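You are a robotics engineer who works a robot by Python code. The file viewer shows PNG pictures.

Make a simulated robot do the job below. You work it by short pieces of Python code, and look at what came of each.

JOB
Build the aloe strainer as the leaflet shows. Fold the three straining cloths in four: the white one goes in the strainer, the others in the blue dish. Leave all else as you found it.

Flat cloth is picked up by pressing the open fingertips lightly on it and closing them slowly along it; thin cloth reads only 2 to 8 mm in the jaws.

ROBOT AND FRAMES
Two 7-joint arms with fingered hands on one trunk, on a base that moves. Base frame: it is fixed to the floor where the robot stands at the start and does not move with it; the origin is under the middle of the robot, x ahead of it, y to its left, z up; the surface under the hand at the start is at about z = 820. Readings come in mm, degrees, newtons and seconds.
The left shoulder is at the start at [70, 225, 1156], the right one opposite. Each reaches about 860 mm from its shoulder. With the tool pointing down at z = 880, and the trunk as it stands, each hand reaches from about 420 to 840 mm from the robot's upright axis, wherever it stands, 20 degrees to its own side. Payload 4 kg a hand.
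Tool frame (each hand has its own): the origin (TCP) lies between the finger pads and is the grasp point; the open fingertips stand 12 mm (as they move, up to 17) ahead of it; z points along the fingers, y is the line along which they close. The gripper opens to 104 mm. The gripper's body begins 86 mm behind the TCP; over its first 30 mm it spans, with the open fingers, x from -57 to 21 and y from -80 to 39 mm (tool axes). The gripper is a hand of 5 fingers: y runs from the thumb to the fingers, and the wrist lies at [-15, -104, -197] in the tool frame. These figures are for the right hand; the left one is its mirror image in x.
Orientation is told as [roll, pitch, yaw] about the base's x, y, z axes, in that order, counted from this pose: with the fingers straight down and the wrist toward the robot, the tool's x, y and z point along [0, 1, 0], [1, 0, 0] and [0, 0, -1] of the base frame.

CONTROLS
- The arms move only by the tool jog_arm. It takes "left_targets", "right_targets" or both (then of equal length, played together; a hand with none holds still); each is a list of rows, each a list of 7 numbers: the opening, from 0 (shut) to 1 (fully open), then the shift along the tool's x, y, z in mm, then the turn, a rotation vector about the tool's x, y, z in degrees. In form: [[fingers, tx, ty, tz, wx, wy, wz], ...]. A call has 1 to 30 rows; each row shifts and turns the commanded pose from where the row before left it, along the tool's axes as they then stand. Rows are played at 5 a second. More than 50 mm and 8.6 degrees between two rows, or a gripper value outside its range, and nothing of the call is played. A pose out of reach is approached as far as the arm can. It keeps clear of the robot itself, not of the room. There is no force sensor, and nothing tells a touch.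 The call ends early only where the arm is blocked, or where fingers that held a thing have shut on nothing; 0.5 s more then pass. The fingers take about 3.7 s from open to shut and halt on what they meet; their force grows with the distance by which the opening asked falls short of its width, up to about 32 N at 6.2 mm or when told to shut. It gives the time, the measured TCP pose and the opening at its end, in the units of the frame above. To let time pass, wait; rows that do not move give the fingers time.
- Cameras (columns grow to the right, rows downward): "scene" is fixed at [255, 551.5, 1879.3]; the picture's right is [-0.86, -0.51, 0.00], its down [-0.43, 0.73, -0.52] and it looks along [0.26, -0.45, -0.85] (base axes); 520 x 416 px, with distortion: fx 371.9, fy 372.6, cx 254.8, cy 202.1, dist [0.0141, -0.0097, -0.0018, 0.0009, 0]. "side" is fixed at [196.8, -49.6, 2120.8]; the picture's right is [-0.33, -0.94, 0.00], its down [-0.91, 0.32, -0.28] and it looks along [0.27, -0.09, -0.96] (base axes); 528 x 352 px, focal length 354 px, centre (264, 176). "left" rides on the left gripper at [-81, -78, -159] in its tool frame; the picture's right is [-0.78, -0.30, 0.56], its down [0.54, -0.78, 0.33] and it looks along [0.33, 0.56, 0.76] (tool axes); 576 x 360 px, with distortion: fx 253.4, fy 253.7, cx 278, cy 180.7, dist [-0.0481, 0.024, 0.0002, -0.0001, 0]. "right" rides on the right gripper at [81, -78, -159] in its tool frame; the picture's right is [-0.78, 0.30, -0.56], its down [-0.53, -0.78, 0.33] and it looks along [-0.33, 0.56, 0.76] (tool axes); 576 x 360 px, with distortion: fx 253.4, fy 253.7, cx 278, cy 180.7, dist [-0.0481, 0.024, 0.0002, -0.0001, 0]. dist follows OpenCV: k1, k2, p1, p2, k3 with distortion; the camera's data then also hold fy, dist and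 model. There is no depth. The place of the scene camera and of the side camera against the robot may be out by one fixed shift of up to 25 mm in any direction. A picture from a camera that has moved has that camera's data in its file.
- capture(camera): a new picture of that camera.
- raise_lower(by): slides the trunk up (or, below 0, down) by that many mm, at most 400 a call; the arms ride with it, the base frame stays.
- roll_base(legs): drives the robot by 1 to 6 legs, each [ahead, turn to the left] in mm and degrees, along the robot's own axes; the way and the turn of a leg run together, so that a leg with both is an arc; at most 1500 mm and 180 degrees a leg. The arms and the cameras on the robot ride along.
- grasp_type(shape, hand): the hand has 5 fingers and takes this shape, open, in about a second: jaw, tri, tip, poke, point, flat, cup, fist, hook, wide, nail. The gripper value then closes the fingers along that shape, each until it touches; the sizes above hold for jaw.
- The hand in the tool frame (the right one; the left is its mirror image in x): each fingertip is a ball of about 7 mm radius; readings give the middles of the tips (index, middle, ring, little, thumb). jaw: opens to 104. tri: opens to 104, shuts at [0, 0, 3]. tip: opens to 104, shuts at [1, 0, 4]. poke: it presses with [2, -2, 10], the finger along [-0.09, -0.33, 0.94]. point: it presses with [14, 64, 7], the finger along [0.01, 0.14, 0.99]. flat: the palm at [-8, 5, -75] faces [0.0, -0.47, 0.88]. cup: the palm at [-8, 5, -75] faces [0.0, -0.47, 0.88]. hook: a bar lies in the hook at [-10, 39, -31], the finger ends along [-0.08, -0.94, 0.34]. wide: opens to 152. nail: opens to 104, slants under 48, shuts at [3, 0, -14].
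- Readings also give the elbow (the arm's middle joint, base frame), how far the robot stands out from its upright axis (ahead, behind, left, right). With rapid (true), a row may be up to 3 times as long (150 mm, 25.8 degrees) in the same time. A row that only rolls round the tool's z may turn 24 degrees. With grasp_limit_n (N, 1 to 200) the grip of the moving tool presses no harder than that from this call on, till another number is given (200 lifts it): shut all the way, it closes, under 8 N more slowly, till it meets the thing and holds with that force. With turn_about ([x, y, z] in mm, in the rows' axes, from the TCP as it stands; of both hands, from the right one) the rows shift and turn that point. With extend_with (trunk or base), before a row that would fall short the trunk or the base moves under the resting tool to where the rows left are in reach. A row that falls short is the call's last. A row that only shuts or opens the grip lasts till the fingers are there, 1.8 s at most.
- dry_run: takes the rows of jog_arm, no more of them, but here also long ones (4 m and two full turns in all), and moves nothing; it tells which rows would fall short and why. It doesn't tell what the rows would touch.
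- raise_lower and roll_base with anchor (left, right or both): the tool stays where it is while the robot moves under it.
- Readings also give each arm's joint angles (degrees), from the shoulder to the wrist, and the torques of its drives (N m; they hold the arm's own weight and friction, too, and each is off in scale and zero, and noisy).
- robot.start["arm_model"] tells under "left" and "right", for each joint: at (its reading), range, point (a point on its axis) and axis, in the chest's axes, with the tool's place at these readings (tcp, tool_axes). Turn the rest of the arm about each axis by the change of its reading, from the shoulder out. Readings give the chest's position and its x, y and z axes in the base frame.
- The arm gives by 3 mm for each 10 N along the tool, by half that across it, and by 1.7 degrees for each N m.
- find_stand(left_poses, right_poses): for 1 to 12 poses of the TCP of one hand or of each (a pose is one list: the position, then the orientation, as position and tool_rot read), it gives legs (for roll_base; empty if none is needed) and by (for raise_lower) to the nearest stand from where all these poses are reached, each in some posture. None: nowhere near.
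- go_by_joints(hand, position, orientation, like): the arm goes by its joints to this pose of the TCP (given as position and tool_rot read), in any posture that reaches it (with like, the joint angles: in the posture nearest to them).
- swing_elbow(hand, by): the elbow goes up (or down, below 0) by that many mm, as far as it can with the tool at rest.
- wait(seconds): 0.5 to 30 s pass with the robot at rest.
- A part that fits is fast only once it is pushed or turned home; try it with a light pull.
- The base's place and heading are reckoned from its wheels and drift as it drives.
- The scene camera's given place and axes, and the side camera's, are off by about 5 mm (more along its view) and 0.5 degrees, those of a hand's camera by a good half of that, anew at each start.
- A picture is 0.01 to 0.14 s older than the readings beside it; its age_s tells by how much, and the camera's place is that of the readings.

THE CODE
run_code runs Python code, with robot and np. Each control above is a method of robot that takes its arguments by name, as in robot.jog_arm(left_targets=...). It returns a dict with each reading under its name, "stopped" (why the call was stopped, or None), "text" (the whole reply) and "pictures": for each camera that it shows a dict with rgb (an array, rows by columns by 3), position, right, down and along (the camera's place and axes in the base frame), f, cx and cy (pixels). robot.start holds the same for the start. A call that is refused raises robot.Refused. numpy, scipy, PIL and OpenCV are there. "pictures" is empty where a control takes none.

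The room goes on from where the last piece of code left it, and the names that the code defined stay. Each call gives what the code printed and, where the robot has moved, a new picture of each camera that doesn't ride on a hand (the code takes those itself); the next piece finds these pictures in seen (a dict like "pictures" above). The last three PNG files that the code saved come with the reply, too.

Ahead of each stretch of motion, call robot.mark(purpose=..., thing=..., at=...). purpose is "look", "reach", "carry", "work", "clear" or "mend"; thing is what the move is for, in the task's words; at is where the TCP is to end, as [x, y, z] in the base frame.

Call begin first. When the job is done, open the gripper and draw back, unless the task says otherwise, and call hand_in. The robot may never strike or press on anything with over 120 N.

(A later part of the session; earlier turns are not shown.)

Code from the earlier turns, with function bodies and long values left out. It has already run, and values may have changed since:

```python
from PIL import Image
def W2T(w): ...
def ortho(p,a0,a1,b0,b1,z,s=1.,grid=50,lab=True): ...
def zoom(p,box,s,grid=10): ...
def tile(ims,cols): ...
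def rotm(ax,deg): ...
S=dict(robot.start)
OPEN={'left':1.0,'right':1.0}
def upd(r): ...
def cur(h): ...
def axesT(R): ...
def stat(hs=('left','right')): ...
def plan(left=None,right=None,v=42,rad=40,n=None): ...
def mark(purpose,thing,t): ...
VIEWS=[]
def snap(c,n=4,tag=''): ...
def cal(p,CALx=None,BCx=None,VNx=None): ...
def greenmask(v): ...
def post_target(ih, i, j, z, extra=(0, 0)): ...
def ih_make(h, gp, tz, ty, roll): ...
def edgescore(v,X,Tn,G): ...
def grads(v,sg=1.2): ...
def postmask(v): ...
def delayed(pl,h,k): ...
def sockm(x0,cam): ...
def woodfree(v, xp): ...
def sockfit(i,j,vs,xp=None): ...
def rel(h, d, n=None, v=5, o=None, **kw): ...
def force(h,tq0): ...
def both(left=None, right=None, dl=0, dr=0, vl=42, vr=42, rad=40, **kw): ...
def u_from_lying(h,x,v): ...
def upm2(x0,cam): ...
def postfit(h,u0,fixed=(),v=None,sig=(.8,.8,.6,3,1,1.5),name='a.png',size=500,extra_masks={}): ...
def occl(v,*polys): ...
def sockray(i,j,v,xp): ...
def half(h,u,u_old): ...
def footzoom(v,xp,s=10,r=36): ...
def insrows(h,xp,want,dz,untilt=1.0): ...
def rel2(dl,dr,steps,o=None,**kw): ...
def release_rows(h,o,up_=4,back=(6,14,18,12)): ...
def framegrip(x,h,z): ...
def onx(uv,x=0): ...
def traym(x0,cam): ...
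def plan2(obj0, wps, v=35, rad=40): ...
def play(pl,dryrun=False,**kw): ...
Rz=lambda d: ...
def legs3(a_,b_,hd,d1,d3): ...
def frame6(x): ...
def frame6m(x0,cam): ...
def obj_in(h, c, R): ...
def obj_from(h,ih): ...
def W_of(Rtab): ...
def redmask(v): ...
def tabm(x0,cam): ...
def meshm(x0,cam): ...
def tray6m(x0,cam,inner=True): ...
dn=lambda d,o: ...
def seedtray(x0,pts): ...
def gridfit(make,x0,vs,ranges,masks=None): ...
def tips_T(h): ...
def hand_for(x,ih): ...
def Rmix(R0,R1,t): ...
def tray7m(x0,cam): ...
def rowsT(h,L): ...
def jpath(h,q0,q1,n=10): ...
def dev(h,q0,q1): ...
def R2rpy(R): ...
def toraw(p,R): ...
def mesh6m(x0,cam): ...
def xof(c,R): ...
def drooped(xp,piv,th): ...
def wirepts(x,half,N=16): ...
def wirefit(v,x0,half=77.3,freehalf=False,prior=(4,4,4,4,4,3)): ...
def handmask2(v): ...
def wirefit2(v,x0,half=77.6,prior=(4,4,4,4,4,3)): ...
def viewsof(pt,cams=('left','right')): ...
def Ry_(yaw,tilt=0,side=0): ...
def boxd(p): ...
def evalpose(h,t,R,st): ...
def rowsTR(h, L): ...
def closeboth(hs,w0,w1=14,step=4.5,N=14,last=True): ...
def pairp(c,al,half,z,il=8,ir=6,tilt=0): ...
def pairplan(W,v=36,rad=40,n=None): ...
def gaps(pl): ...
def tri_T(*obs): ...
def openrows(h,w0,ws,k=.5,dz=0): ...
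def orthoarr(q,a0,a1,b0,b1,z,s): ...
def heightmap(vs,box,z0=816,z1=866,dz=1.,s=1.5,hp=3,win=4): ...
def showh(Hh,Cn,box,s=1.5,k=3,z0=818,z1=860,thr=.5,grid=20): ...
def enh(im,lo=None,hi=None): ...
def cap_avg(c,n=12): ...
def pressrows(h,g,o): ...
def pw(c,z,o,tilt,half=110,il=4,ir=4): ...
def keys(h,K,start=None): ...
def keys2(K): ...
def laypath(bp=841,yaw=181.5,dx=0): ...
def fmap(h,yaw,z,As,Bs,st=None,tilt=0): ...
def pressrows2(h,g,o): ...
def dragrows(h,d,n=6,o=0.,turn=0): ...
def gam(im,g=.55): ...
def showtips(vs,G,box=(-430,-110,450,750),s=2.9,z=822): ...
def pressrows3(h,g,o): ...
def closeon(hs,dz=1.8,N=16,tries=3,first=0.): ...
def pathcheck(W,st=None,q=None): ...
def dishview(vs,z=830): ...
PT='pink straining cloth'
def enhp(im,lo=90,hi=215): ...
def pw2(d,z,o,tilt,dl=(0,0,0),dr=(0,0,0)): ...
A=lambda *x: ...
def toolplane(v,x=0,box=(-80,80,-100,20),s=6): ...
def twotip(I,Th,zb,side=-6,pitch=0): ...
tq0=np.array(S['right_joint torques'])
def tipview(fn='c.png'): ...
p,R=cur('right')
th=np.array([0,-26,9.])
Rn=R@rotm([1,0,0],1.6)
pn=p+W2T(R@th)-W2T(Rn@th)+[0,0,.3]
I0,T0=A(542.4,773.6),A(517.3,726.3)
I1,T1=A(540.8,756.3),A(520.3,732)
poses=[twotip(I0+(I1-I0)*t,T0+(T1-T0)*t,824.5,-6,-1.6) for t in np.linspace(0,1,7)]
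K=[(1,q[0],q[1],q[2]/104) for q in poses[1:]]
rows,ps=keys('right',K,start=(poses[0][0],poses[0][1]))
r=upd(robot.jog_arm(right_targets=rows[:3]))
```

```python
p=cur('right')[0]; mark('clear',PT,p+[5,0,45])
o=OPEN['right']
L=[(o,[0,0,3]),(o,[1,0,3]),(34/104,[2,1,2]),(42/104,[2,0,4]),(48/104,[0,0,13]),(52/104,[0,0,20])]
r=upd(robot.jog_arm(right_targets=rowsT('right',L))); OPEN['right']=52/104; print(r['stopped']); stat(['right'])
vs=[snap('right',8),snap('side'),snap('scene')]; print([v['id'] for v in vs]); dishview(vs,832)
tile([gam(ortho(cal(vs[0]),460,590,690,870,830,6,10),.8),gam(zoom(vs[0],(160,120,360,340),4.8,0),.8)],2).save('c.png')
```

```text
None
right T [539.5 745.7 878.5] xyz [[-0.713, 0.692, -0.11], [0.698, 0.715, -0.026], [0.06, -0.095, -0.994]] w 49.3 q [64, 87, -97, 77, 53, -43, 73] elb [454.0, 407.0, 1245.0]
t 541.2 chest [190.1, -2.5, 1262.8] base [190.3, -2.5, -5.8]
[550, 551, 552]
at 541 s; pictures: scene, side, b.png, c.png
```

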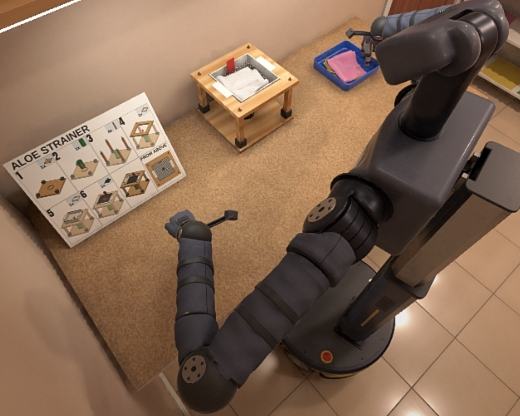

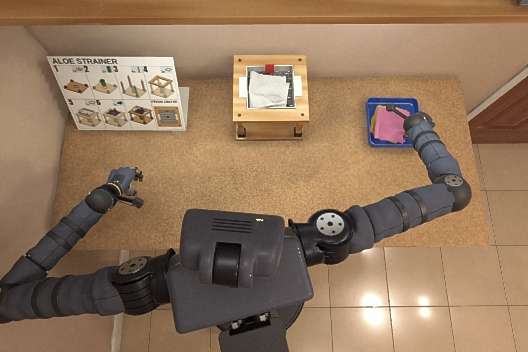

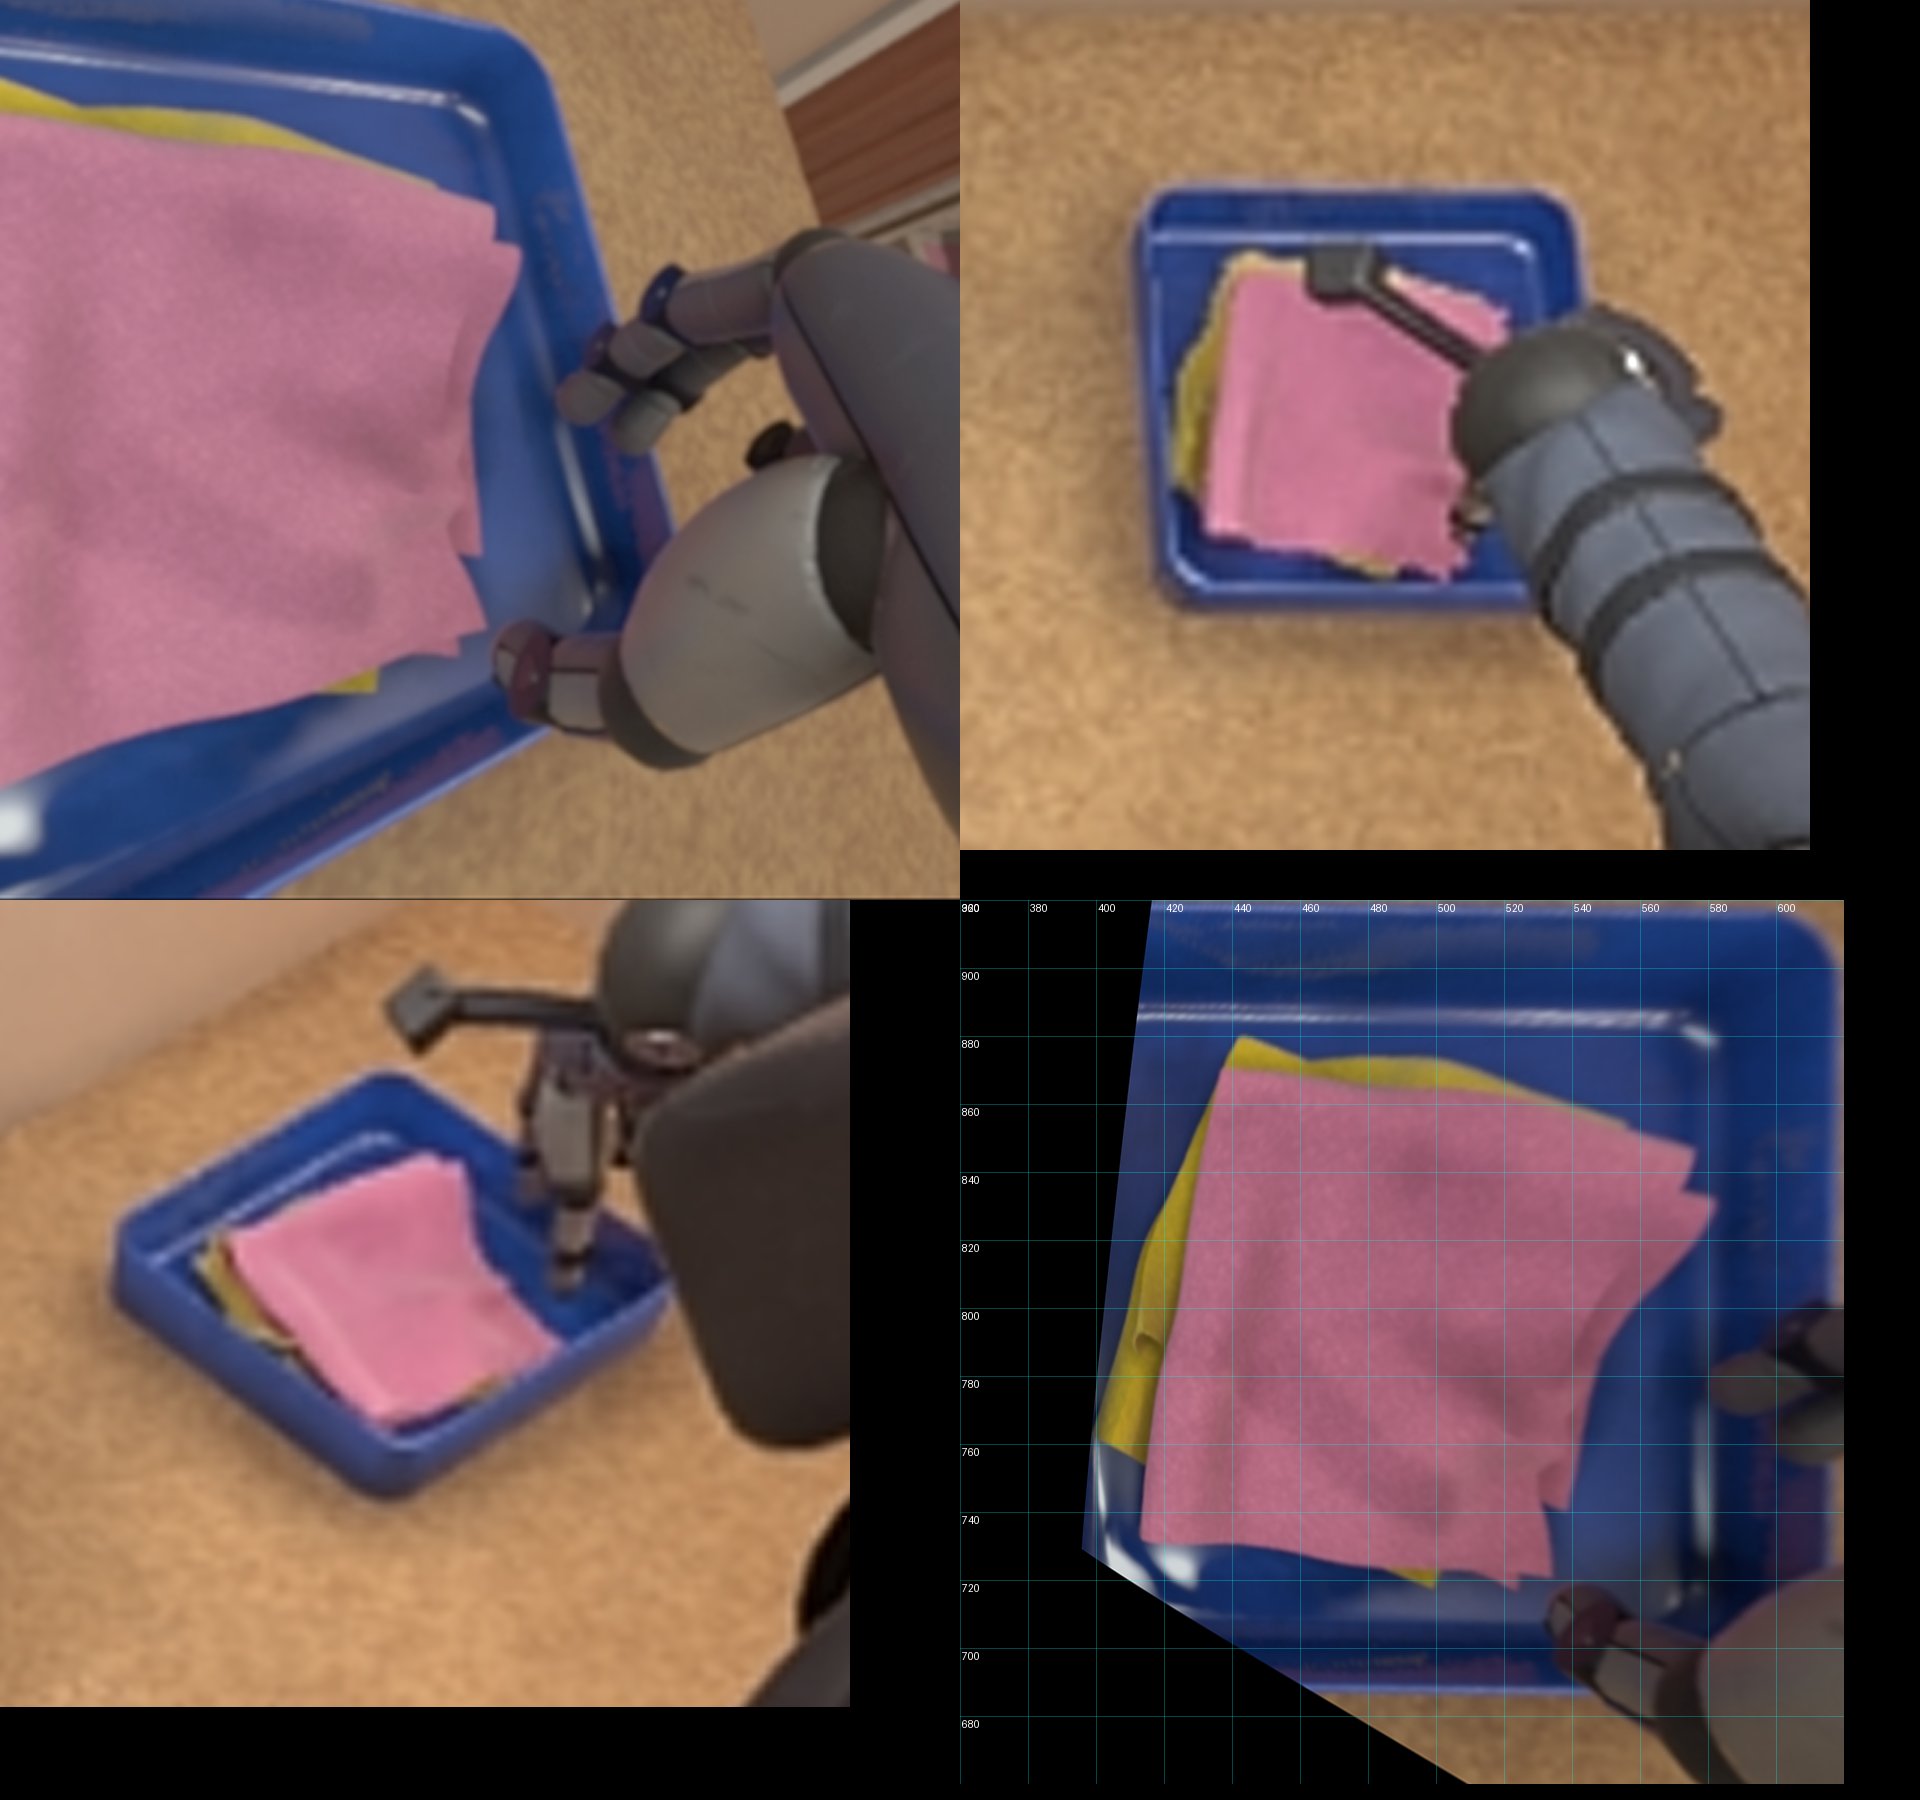

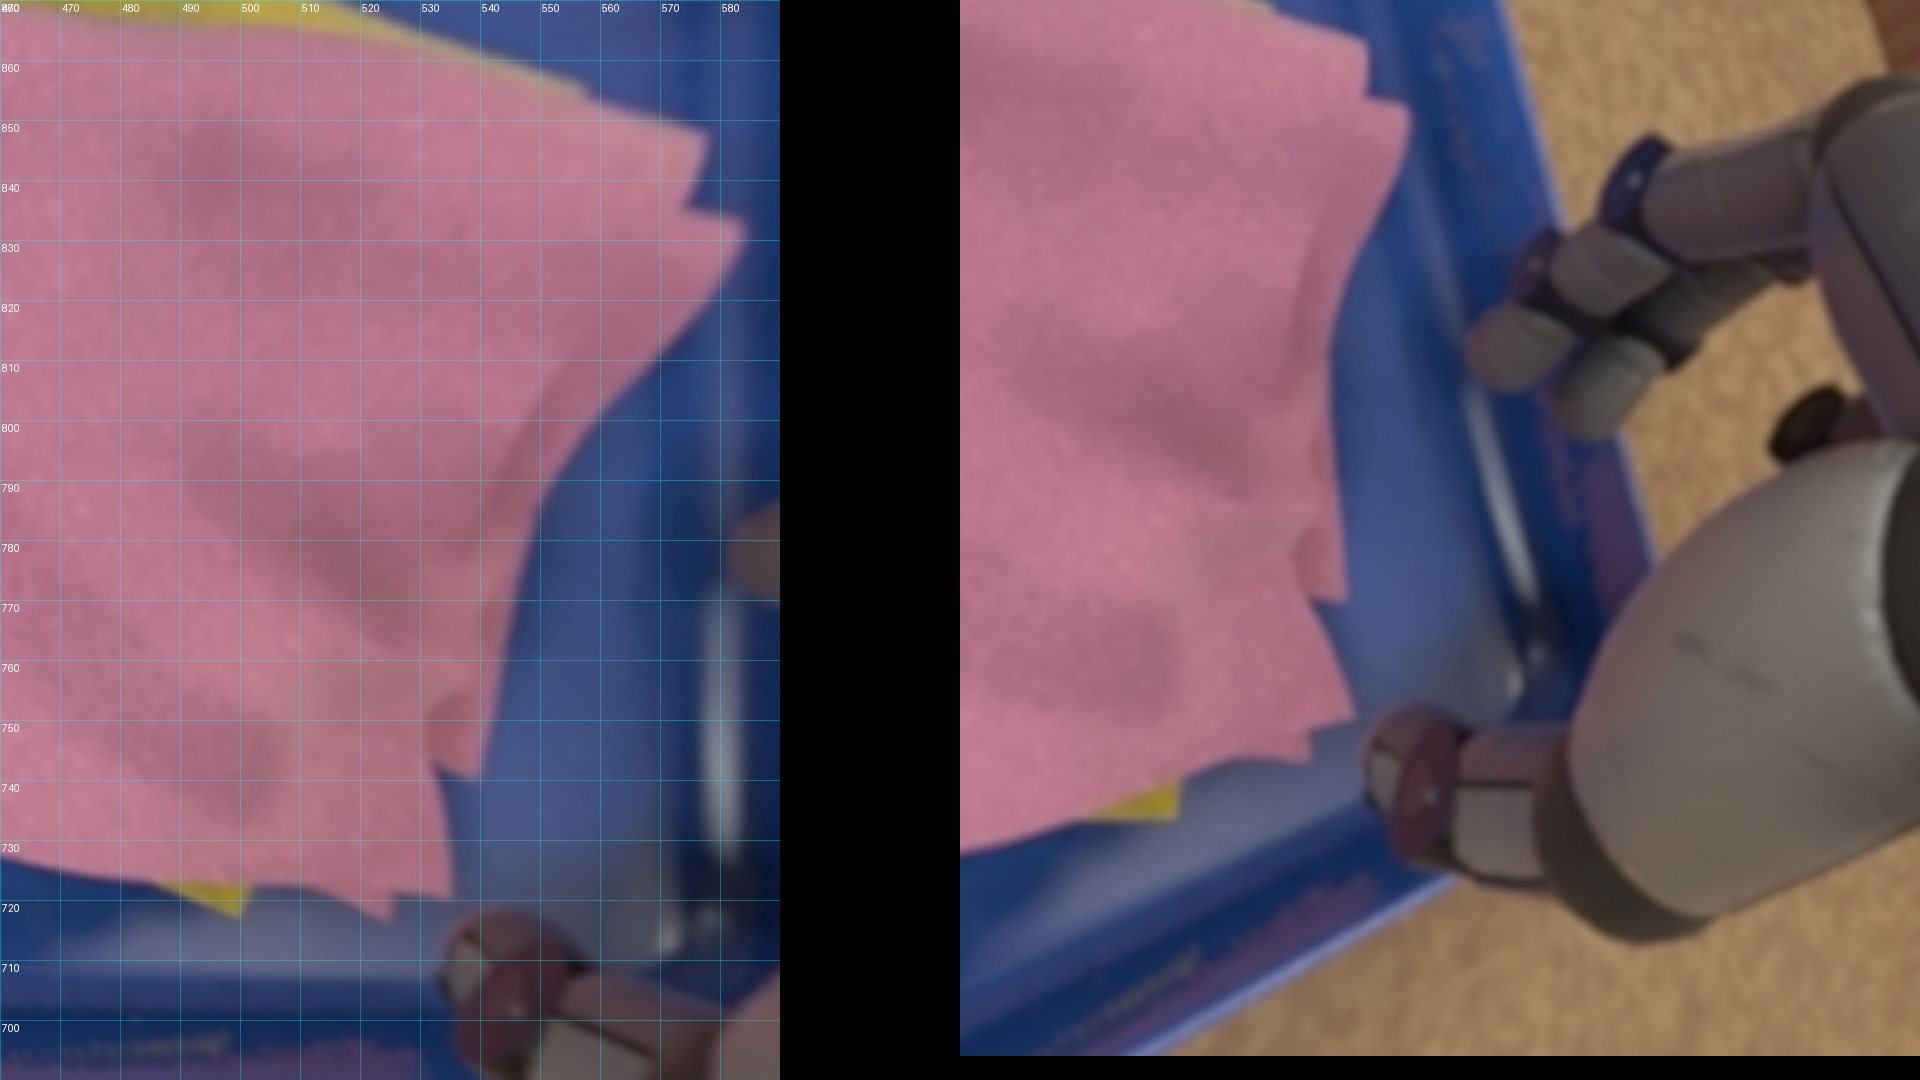

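```python
sc=lambda x,y:(300+x/8.5,20+(y-900)/8.5)
print('fold right end, outer',tri_T((550,(80+493/3,60+208/3)),(552,sc(433,1155)),(551,(345+(1508-960)/8.5,75+312/8.5))))
print('fold right end, 2nd',tri_T((550,(80+520/3,60+246/3)),(552,sc(463,1163))))
print('fold left end',tri_T((552,sc(228,1243)),(551,(345+(1240-960)/8.5,75+268/8.5))))
print('near-left',tri_T((552,sc(385,1425)),(551,(345+(1205-960)/8.5,75+530/8.5))))
im=Image.fromarray(VIEWS[550]['rgb']).resize((1728,1080),Image.BICUBIC); gam(im,.8).save('c.png')
```

```text
fold right end, outer (array([555. , 834.1, 858.1]), array([0.6, 0.7, 0.4]))
fold right end, 2nd (array([566.7, 824.2, 852.9]), array([1.1, 1.1]))
fold left end (array([435.4, 856. , 855.4]), array([1.7, 1.7]))
near-left (array([411.4, 729.5, 845.4]), array([2.7, 2.7]))
at 541 s; pictures: c.png
```

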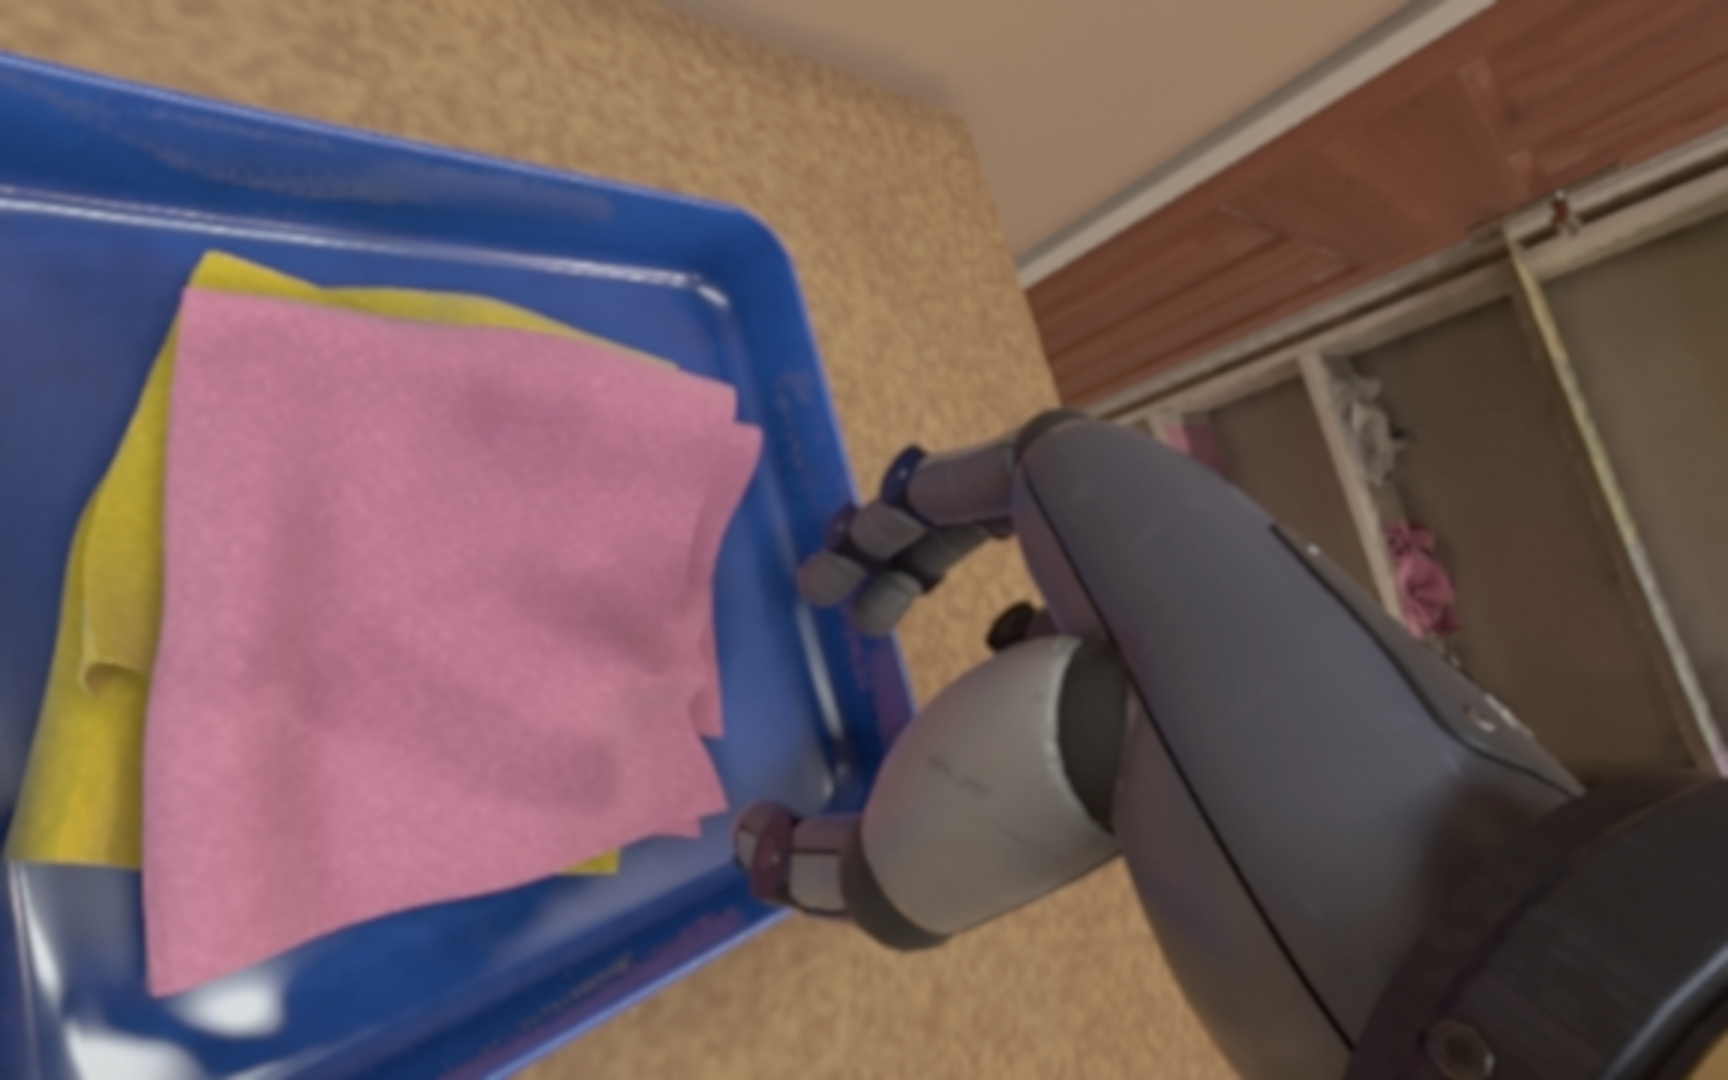

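```python
mark('clear',PT,[520,715,935])
pl=plan(right=[(A(535,740,905),Ry_(48,-1,-4),.62),(A(520,715,935),Ry_(55,0,0),.8)],v=18,rad=15)
if play(pl,True): r=play(pl); print(r['stopped'])
vs=[snap('right',12),snap('side'),snap('scene')]; print([v['id'] for v in vs]); dishview(vs,840)
box=(395,590,700,890)
Hh,Cn=heightmap([cal(VIEWS[550]),cal(vs[0])],box,z0=818,z1=870)
showh(Hh,Cn,box,z1=866).save('a.png')
for b in range(860,710,-12):
    print(b,[ (int(Hh[int((box[3]-b)*1.5),int((a-box[0])*1.5)]) if Cn[int((box[3]-b)*1.5),int((a-box[0])*1.5)]>.5 else 0) for a in range(420,570,12)])
```

```text
5 every row is in reach
right track: max err 0.0 min margin 46 q end [ 52 101 -84  92  57 -35  67] elbow end [ 466.  354. 1292.] min elbow z 1250
right at [519.6 715.1 935.3] off [-0.4  0.1  0.3] ang 0.4 w 85.7 q [71, 102, -99, 92, 56, -38, 64] elb [472.0, 334.0, 1275.0]
None
[553, 554, 555]
860 [0, 835, 857, 855, 851, 850, 857, 853, 849, 847, 841, 849, 845]
848 [0, 858, 0, 869, 865, 862, 869, 864, 860, 858, 862, 0, 0]
836 [0, 869, 0, 0, 0, 866, 855, 859, 863, 869, 867, 861, 0]
824 [0, 841, 852, 0, 0, 0, 843, 0, 851, 855, 857, 0, 0]
812 [0, 869, 869, 0, 0, 0, 0, 841, 843, 848, 846, 849, 840]
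800 [0, 866, 845, 0, 0, 0, 0, 0, 0, 845, 840, 837, 828]
788 [0, 0, 0, 0, 0, 0, 0, 845, 839, 842, 838, 837, 824]
776 [818, 844, 869, 0, 0, 0, 848, 849, 851, 0, 835, 830, 835]
764 [818, 864, 0, 0, 0, 0, 0, 0, 846, 839, 834, 828, 836]
752 [838, 834, 829, 829, 834, 834, 0, 868, 844, 828, 857, 846, 841]
740 [0, 833, 828, 829, 833, 830, 835, 828, 824, 828, 829, 0, 0]
728 [0, 0, 840, 837, 869, 861, 869, 822, 823, 824, 0, 0, 0]
716 [0, 0, 0, 0, 858, 859, 859, 859, 858, 0, 0, 0, 0]
at 543 s; pictures: scene, side, b.png, a.png
```

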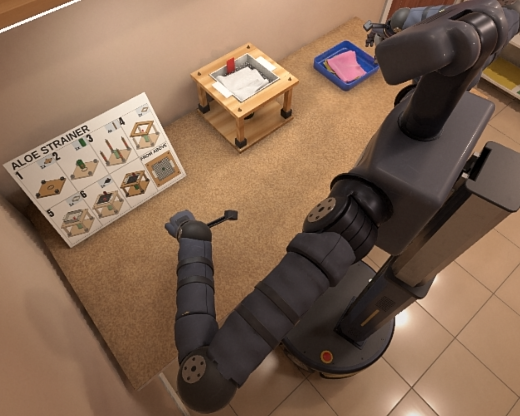

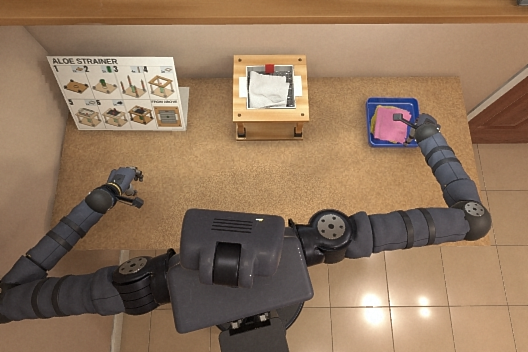

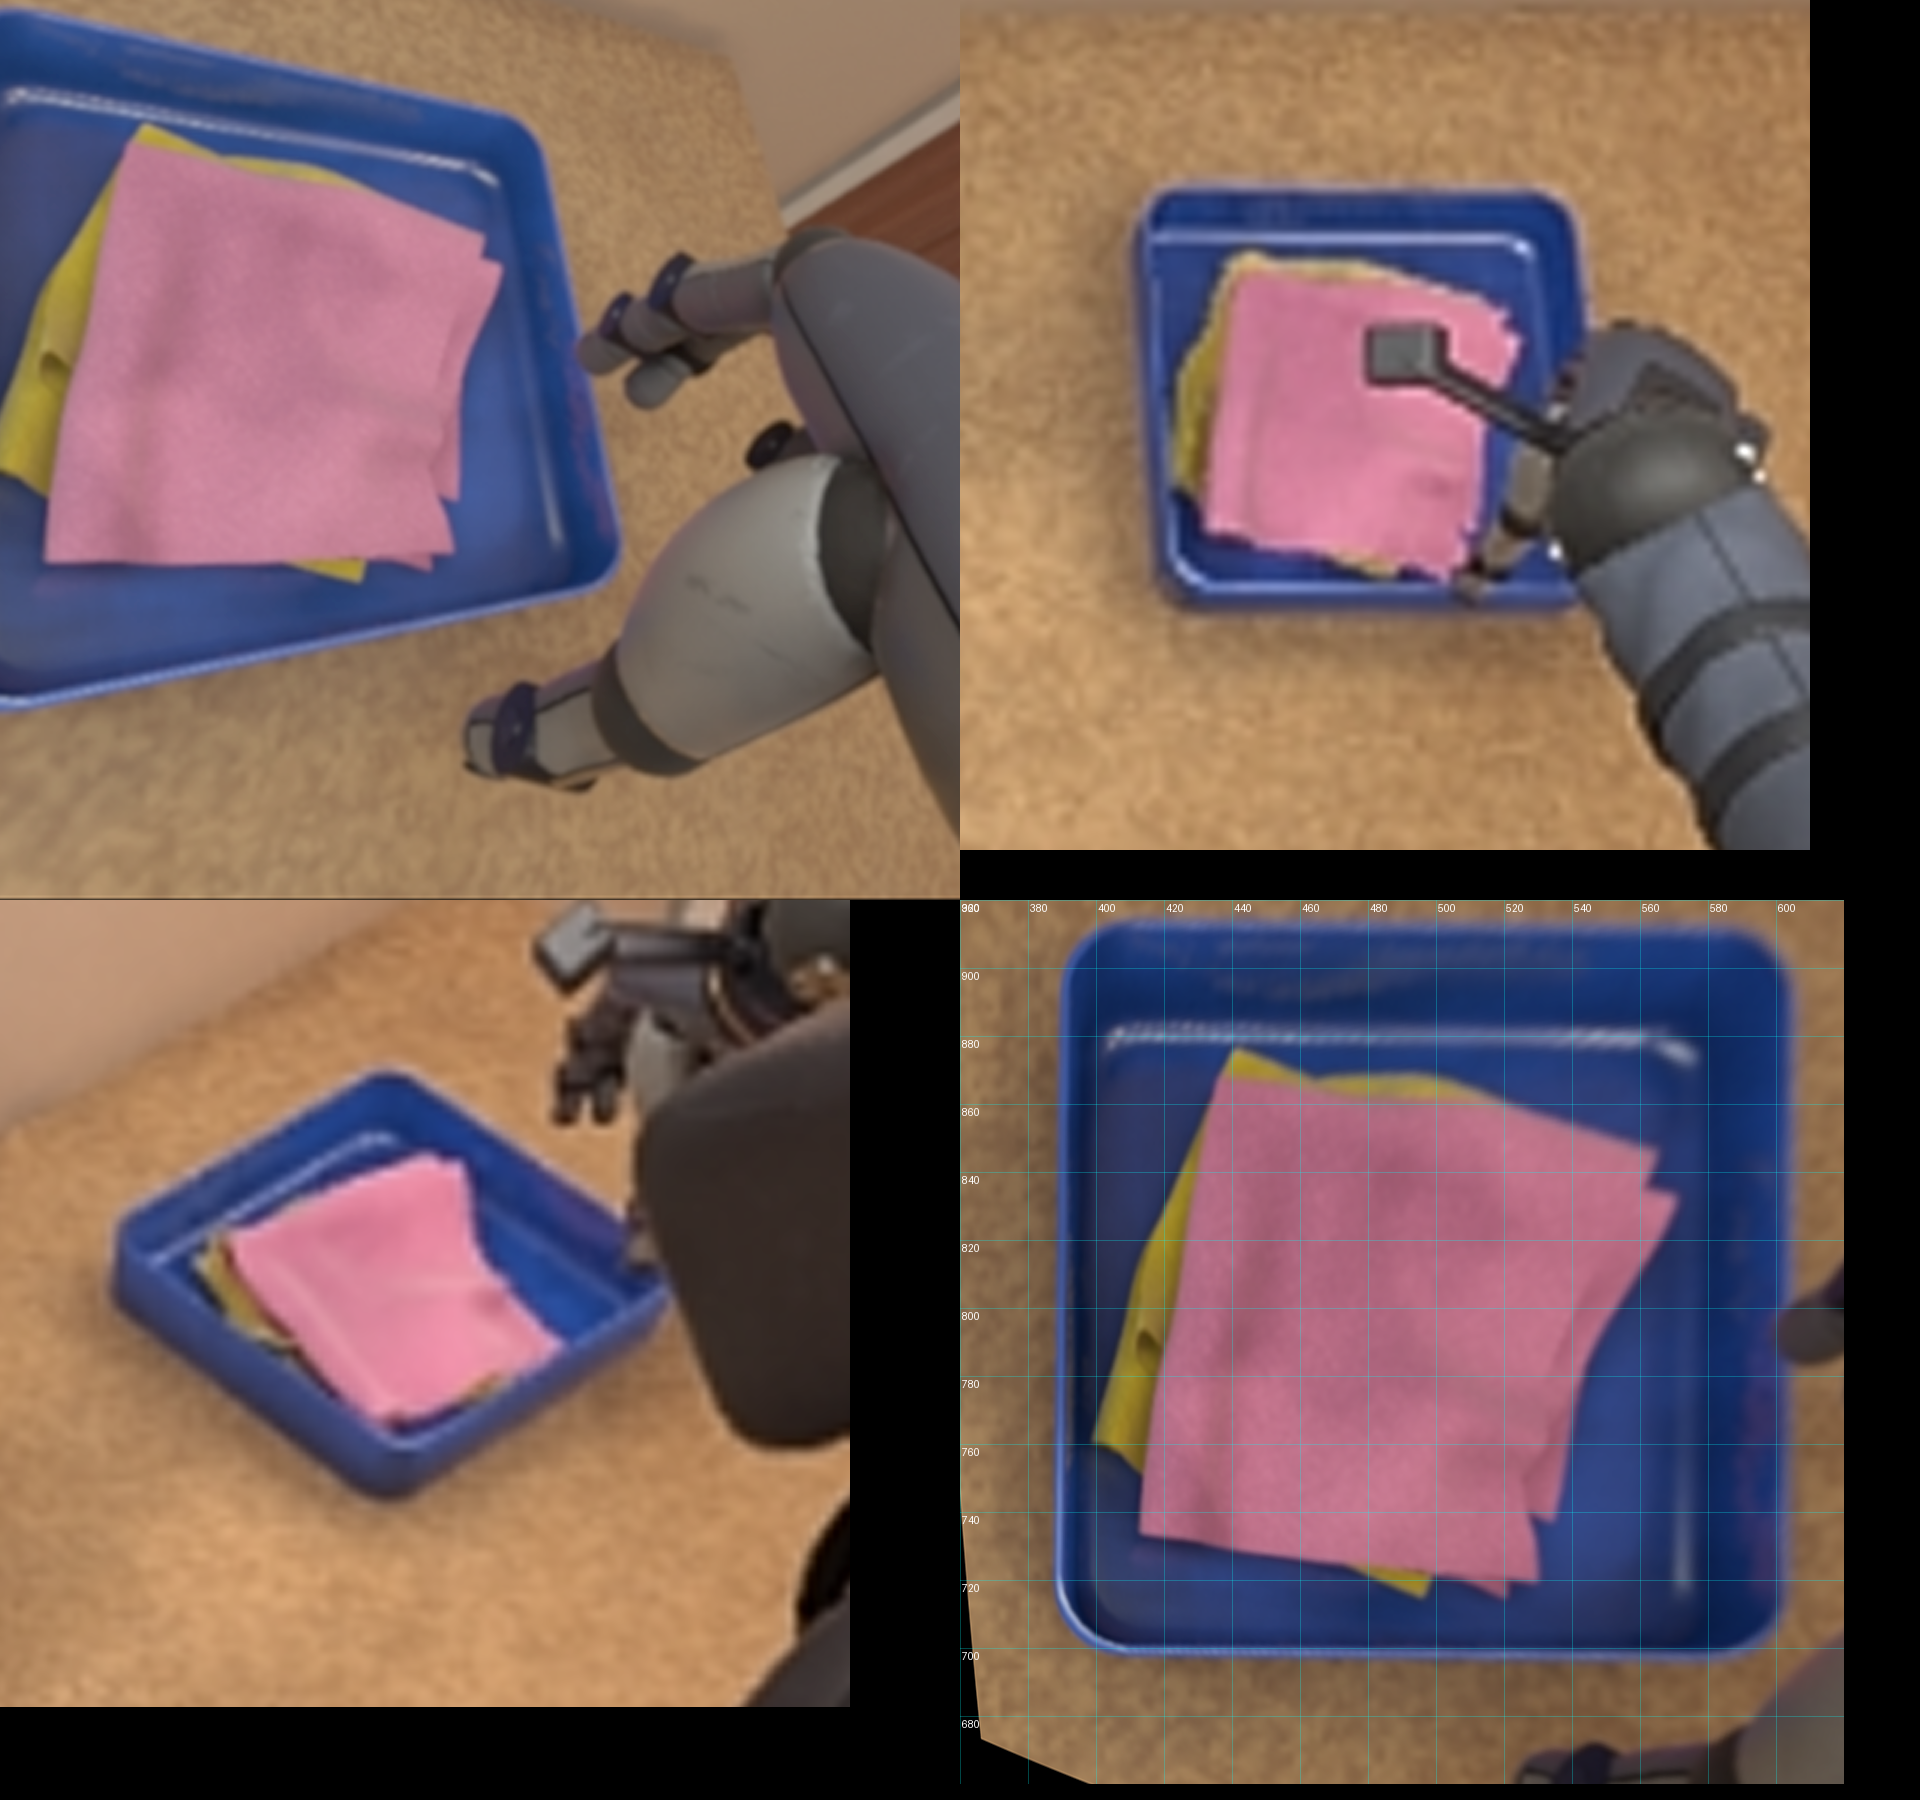

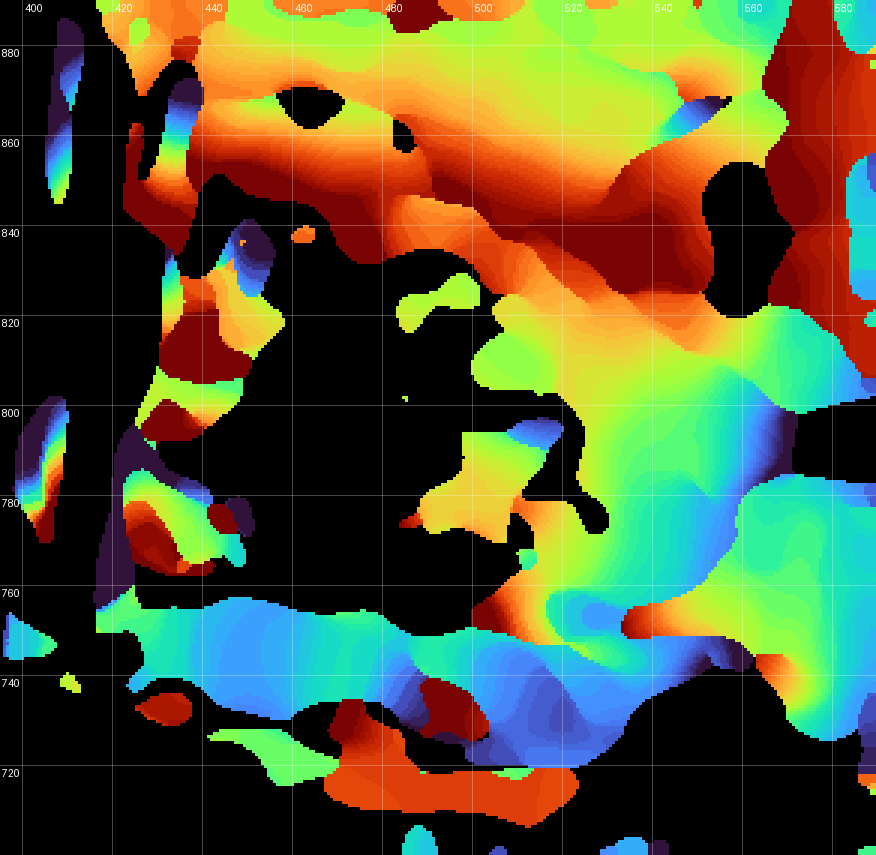

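```python
mark('clear',PT,[450,560,1000])
pl_,Rl=cur('left')
pl=plan(left=[(pl_+[0,-15,45],Rl,1.)],right=[(A(450,560,1000),Ry_(70),1.)],v=20,rad=15)
if play(pl,True): r=play(pl); print(r['stopped'])
vs=[snap('side',12),snap('scene',12),snap('right',6),snap('left',6)]; print([v['id'] for v in vs]); stat()
tile([zoom(vs[0],(225,45,325,150),8.5,0),zoom(vs[1],(180,35,310,160),7,0),zoom(vs[0],(345,75,445,175),8.5,0),zoom(vs[1],(300,20,400,115),8.5,0)],2).save('a.png')
st=robot.start['pictures']
tile([Image.fromarray(x).resize((x.shape[1]*7//4,x.shape[0]*7//4),Image.BICUBIC) for x in (st['side']['rgb'],vs[0]['rgb'],st['scene']['rgb'],vs[1]['rgb'])],2).save('b.png')
tile([Image.fromarray(v['rgb']).resize((v['rgb'].shape[1]*3//2,v['rgb'].shape[0]*3//2)) for v in vs[2:]],2).save('c.png')
```

```text
12 every row is in reach
left track: max err 0.0 min margin 10 q end [ 32  89 -53 134  54 -43  35] elbow end [-622.  139. 1252.] min elbow z 1222
right track: max err 0.0 min margin 15 q end [ 48 132 -90 125  50 -20  65] elbow end [ 428.  221. 1400.] min elbow z 1281
left at [-450.8  505.7  974.6] off [0.  0.  0.4] ang 0.0 w 101.5 q [38, 89, -59, 134, 54, -43, 35] elb [-620.0, 140.0, 1253.0]
right at [ 450.2  560.7 1000. ] off [0.2 0.7 0. ] ang 0.4 w 97.6 q [66, 132, -96, 125, 59, -31, 48] elb [437.0, 177.0, 1347.0]
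None
[556, 557, 558, 559]
left T [-450.8  505.7  974.6] xyz [[-0.99, 0.139, 0.002], [0.139, 0.99, 0.002], [-0.001, 0.002, -1.0]] w 101.5 q [38, 89, -59, 134, 54, -43, 35] elb [-620.0, 140.0, 1253.0]
right T [ 450.2  560.7 1000. ] xyz [[-0.938, 0.347, 0.0], [0.347, 0.938, -0.005], [-0.002, -0.005, -1.0]] w 97.6 q [66, 132, -96, 125, 59, -31, 48] elb [437.0, 177.0, 1347.0]
t 545.6 chest [190.1, -2.6, 1263.6] base [190.3, -2.5, -5.8]
at 548 s; pictures: scene, side, a.png, b.png, c.png
```

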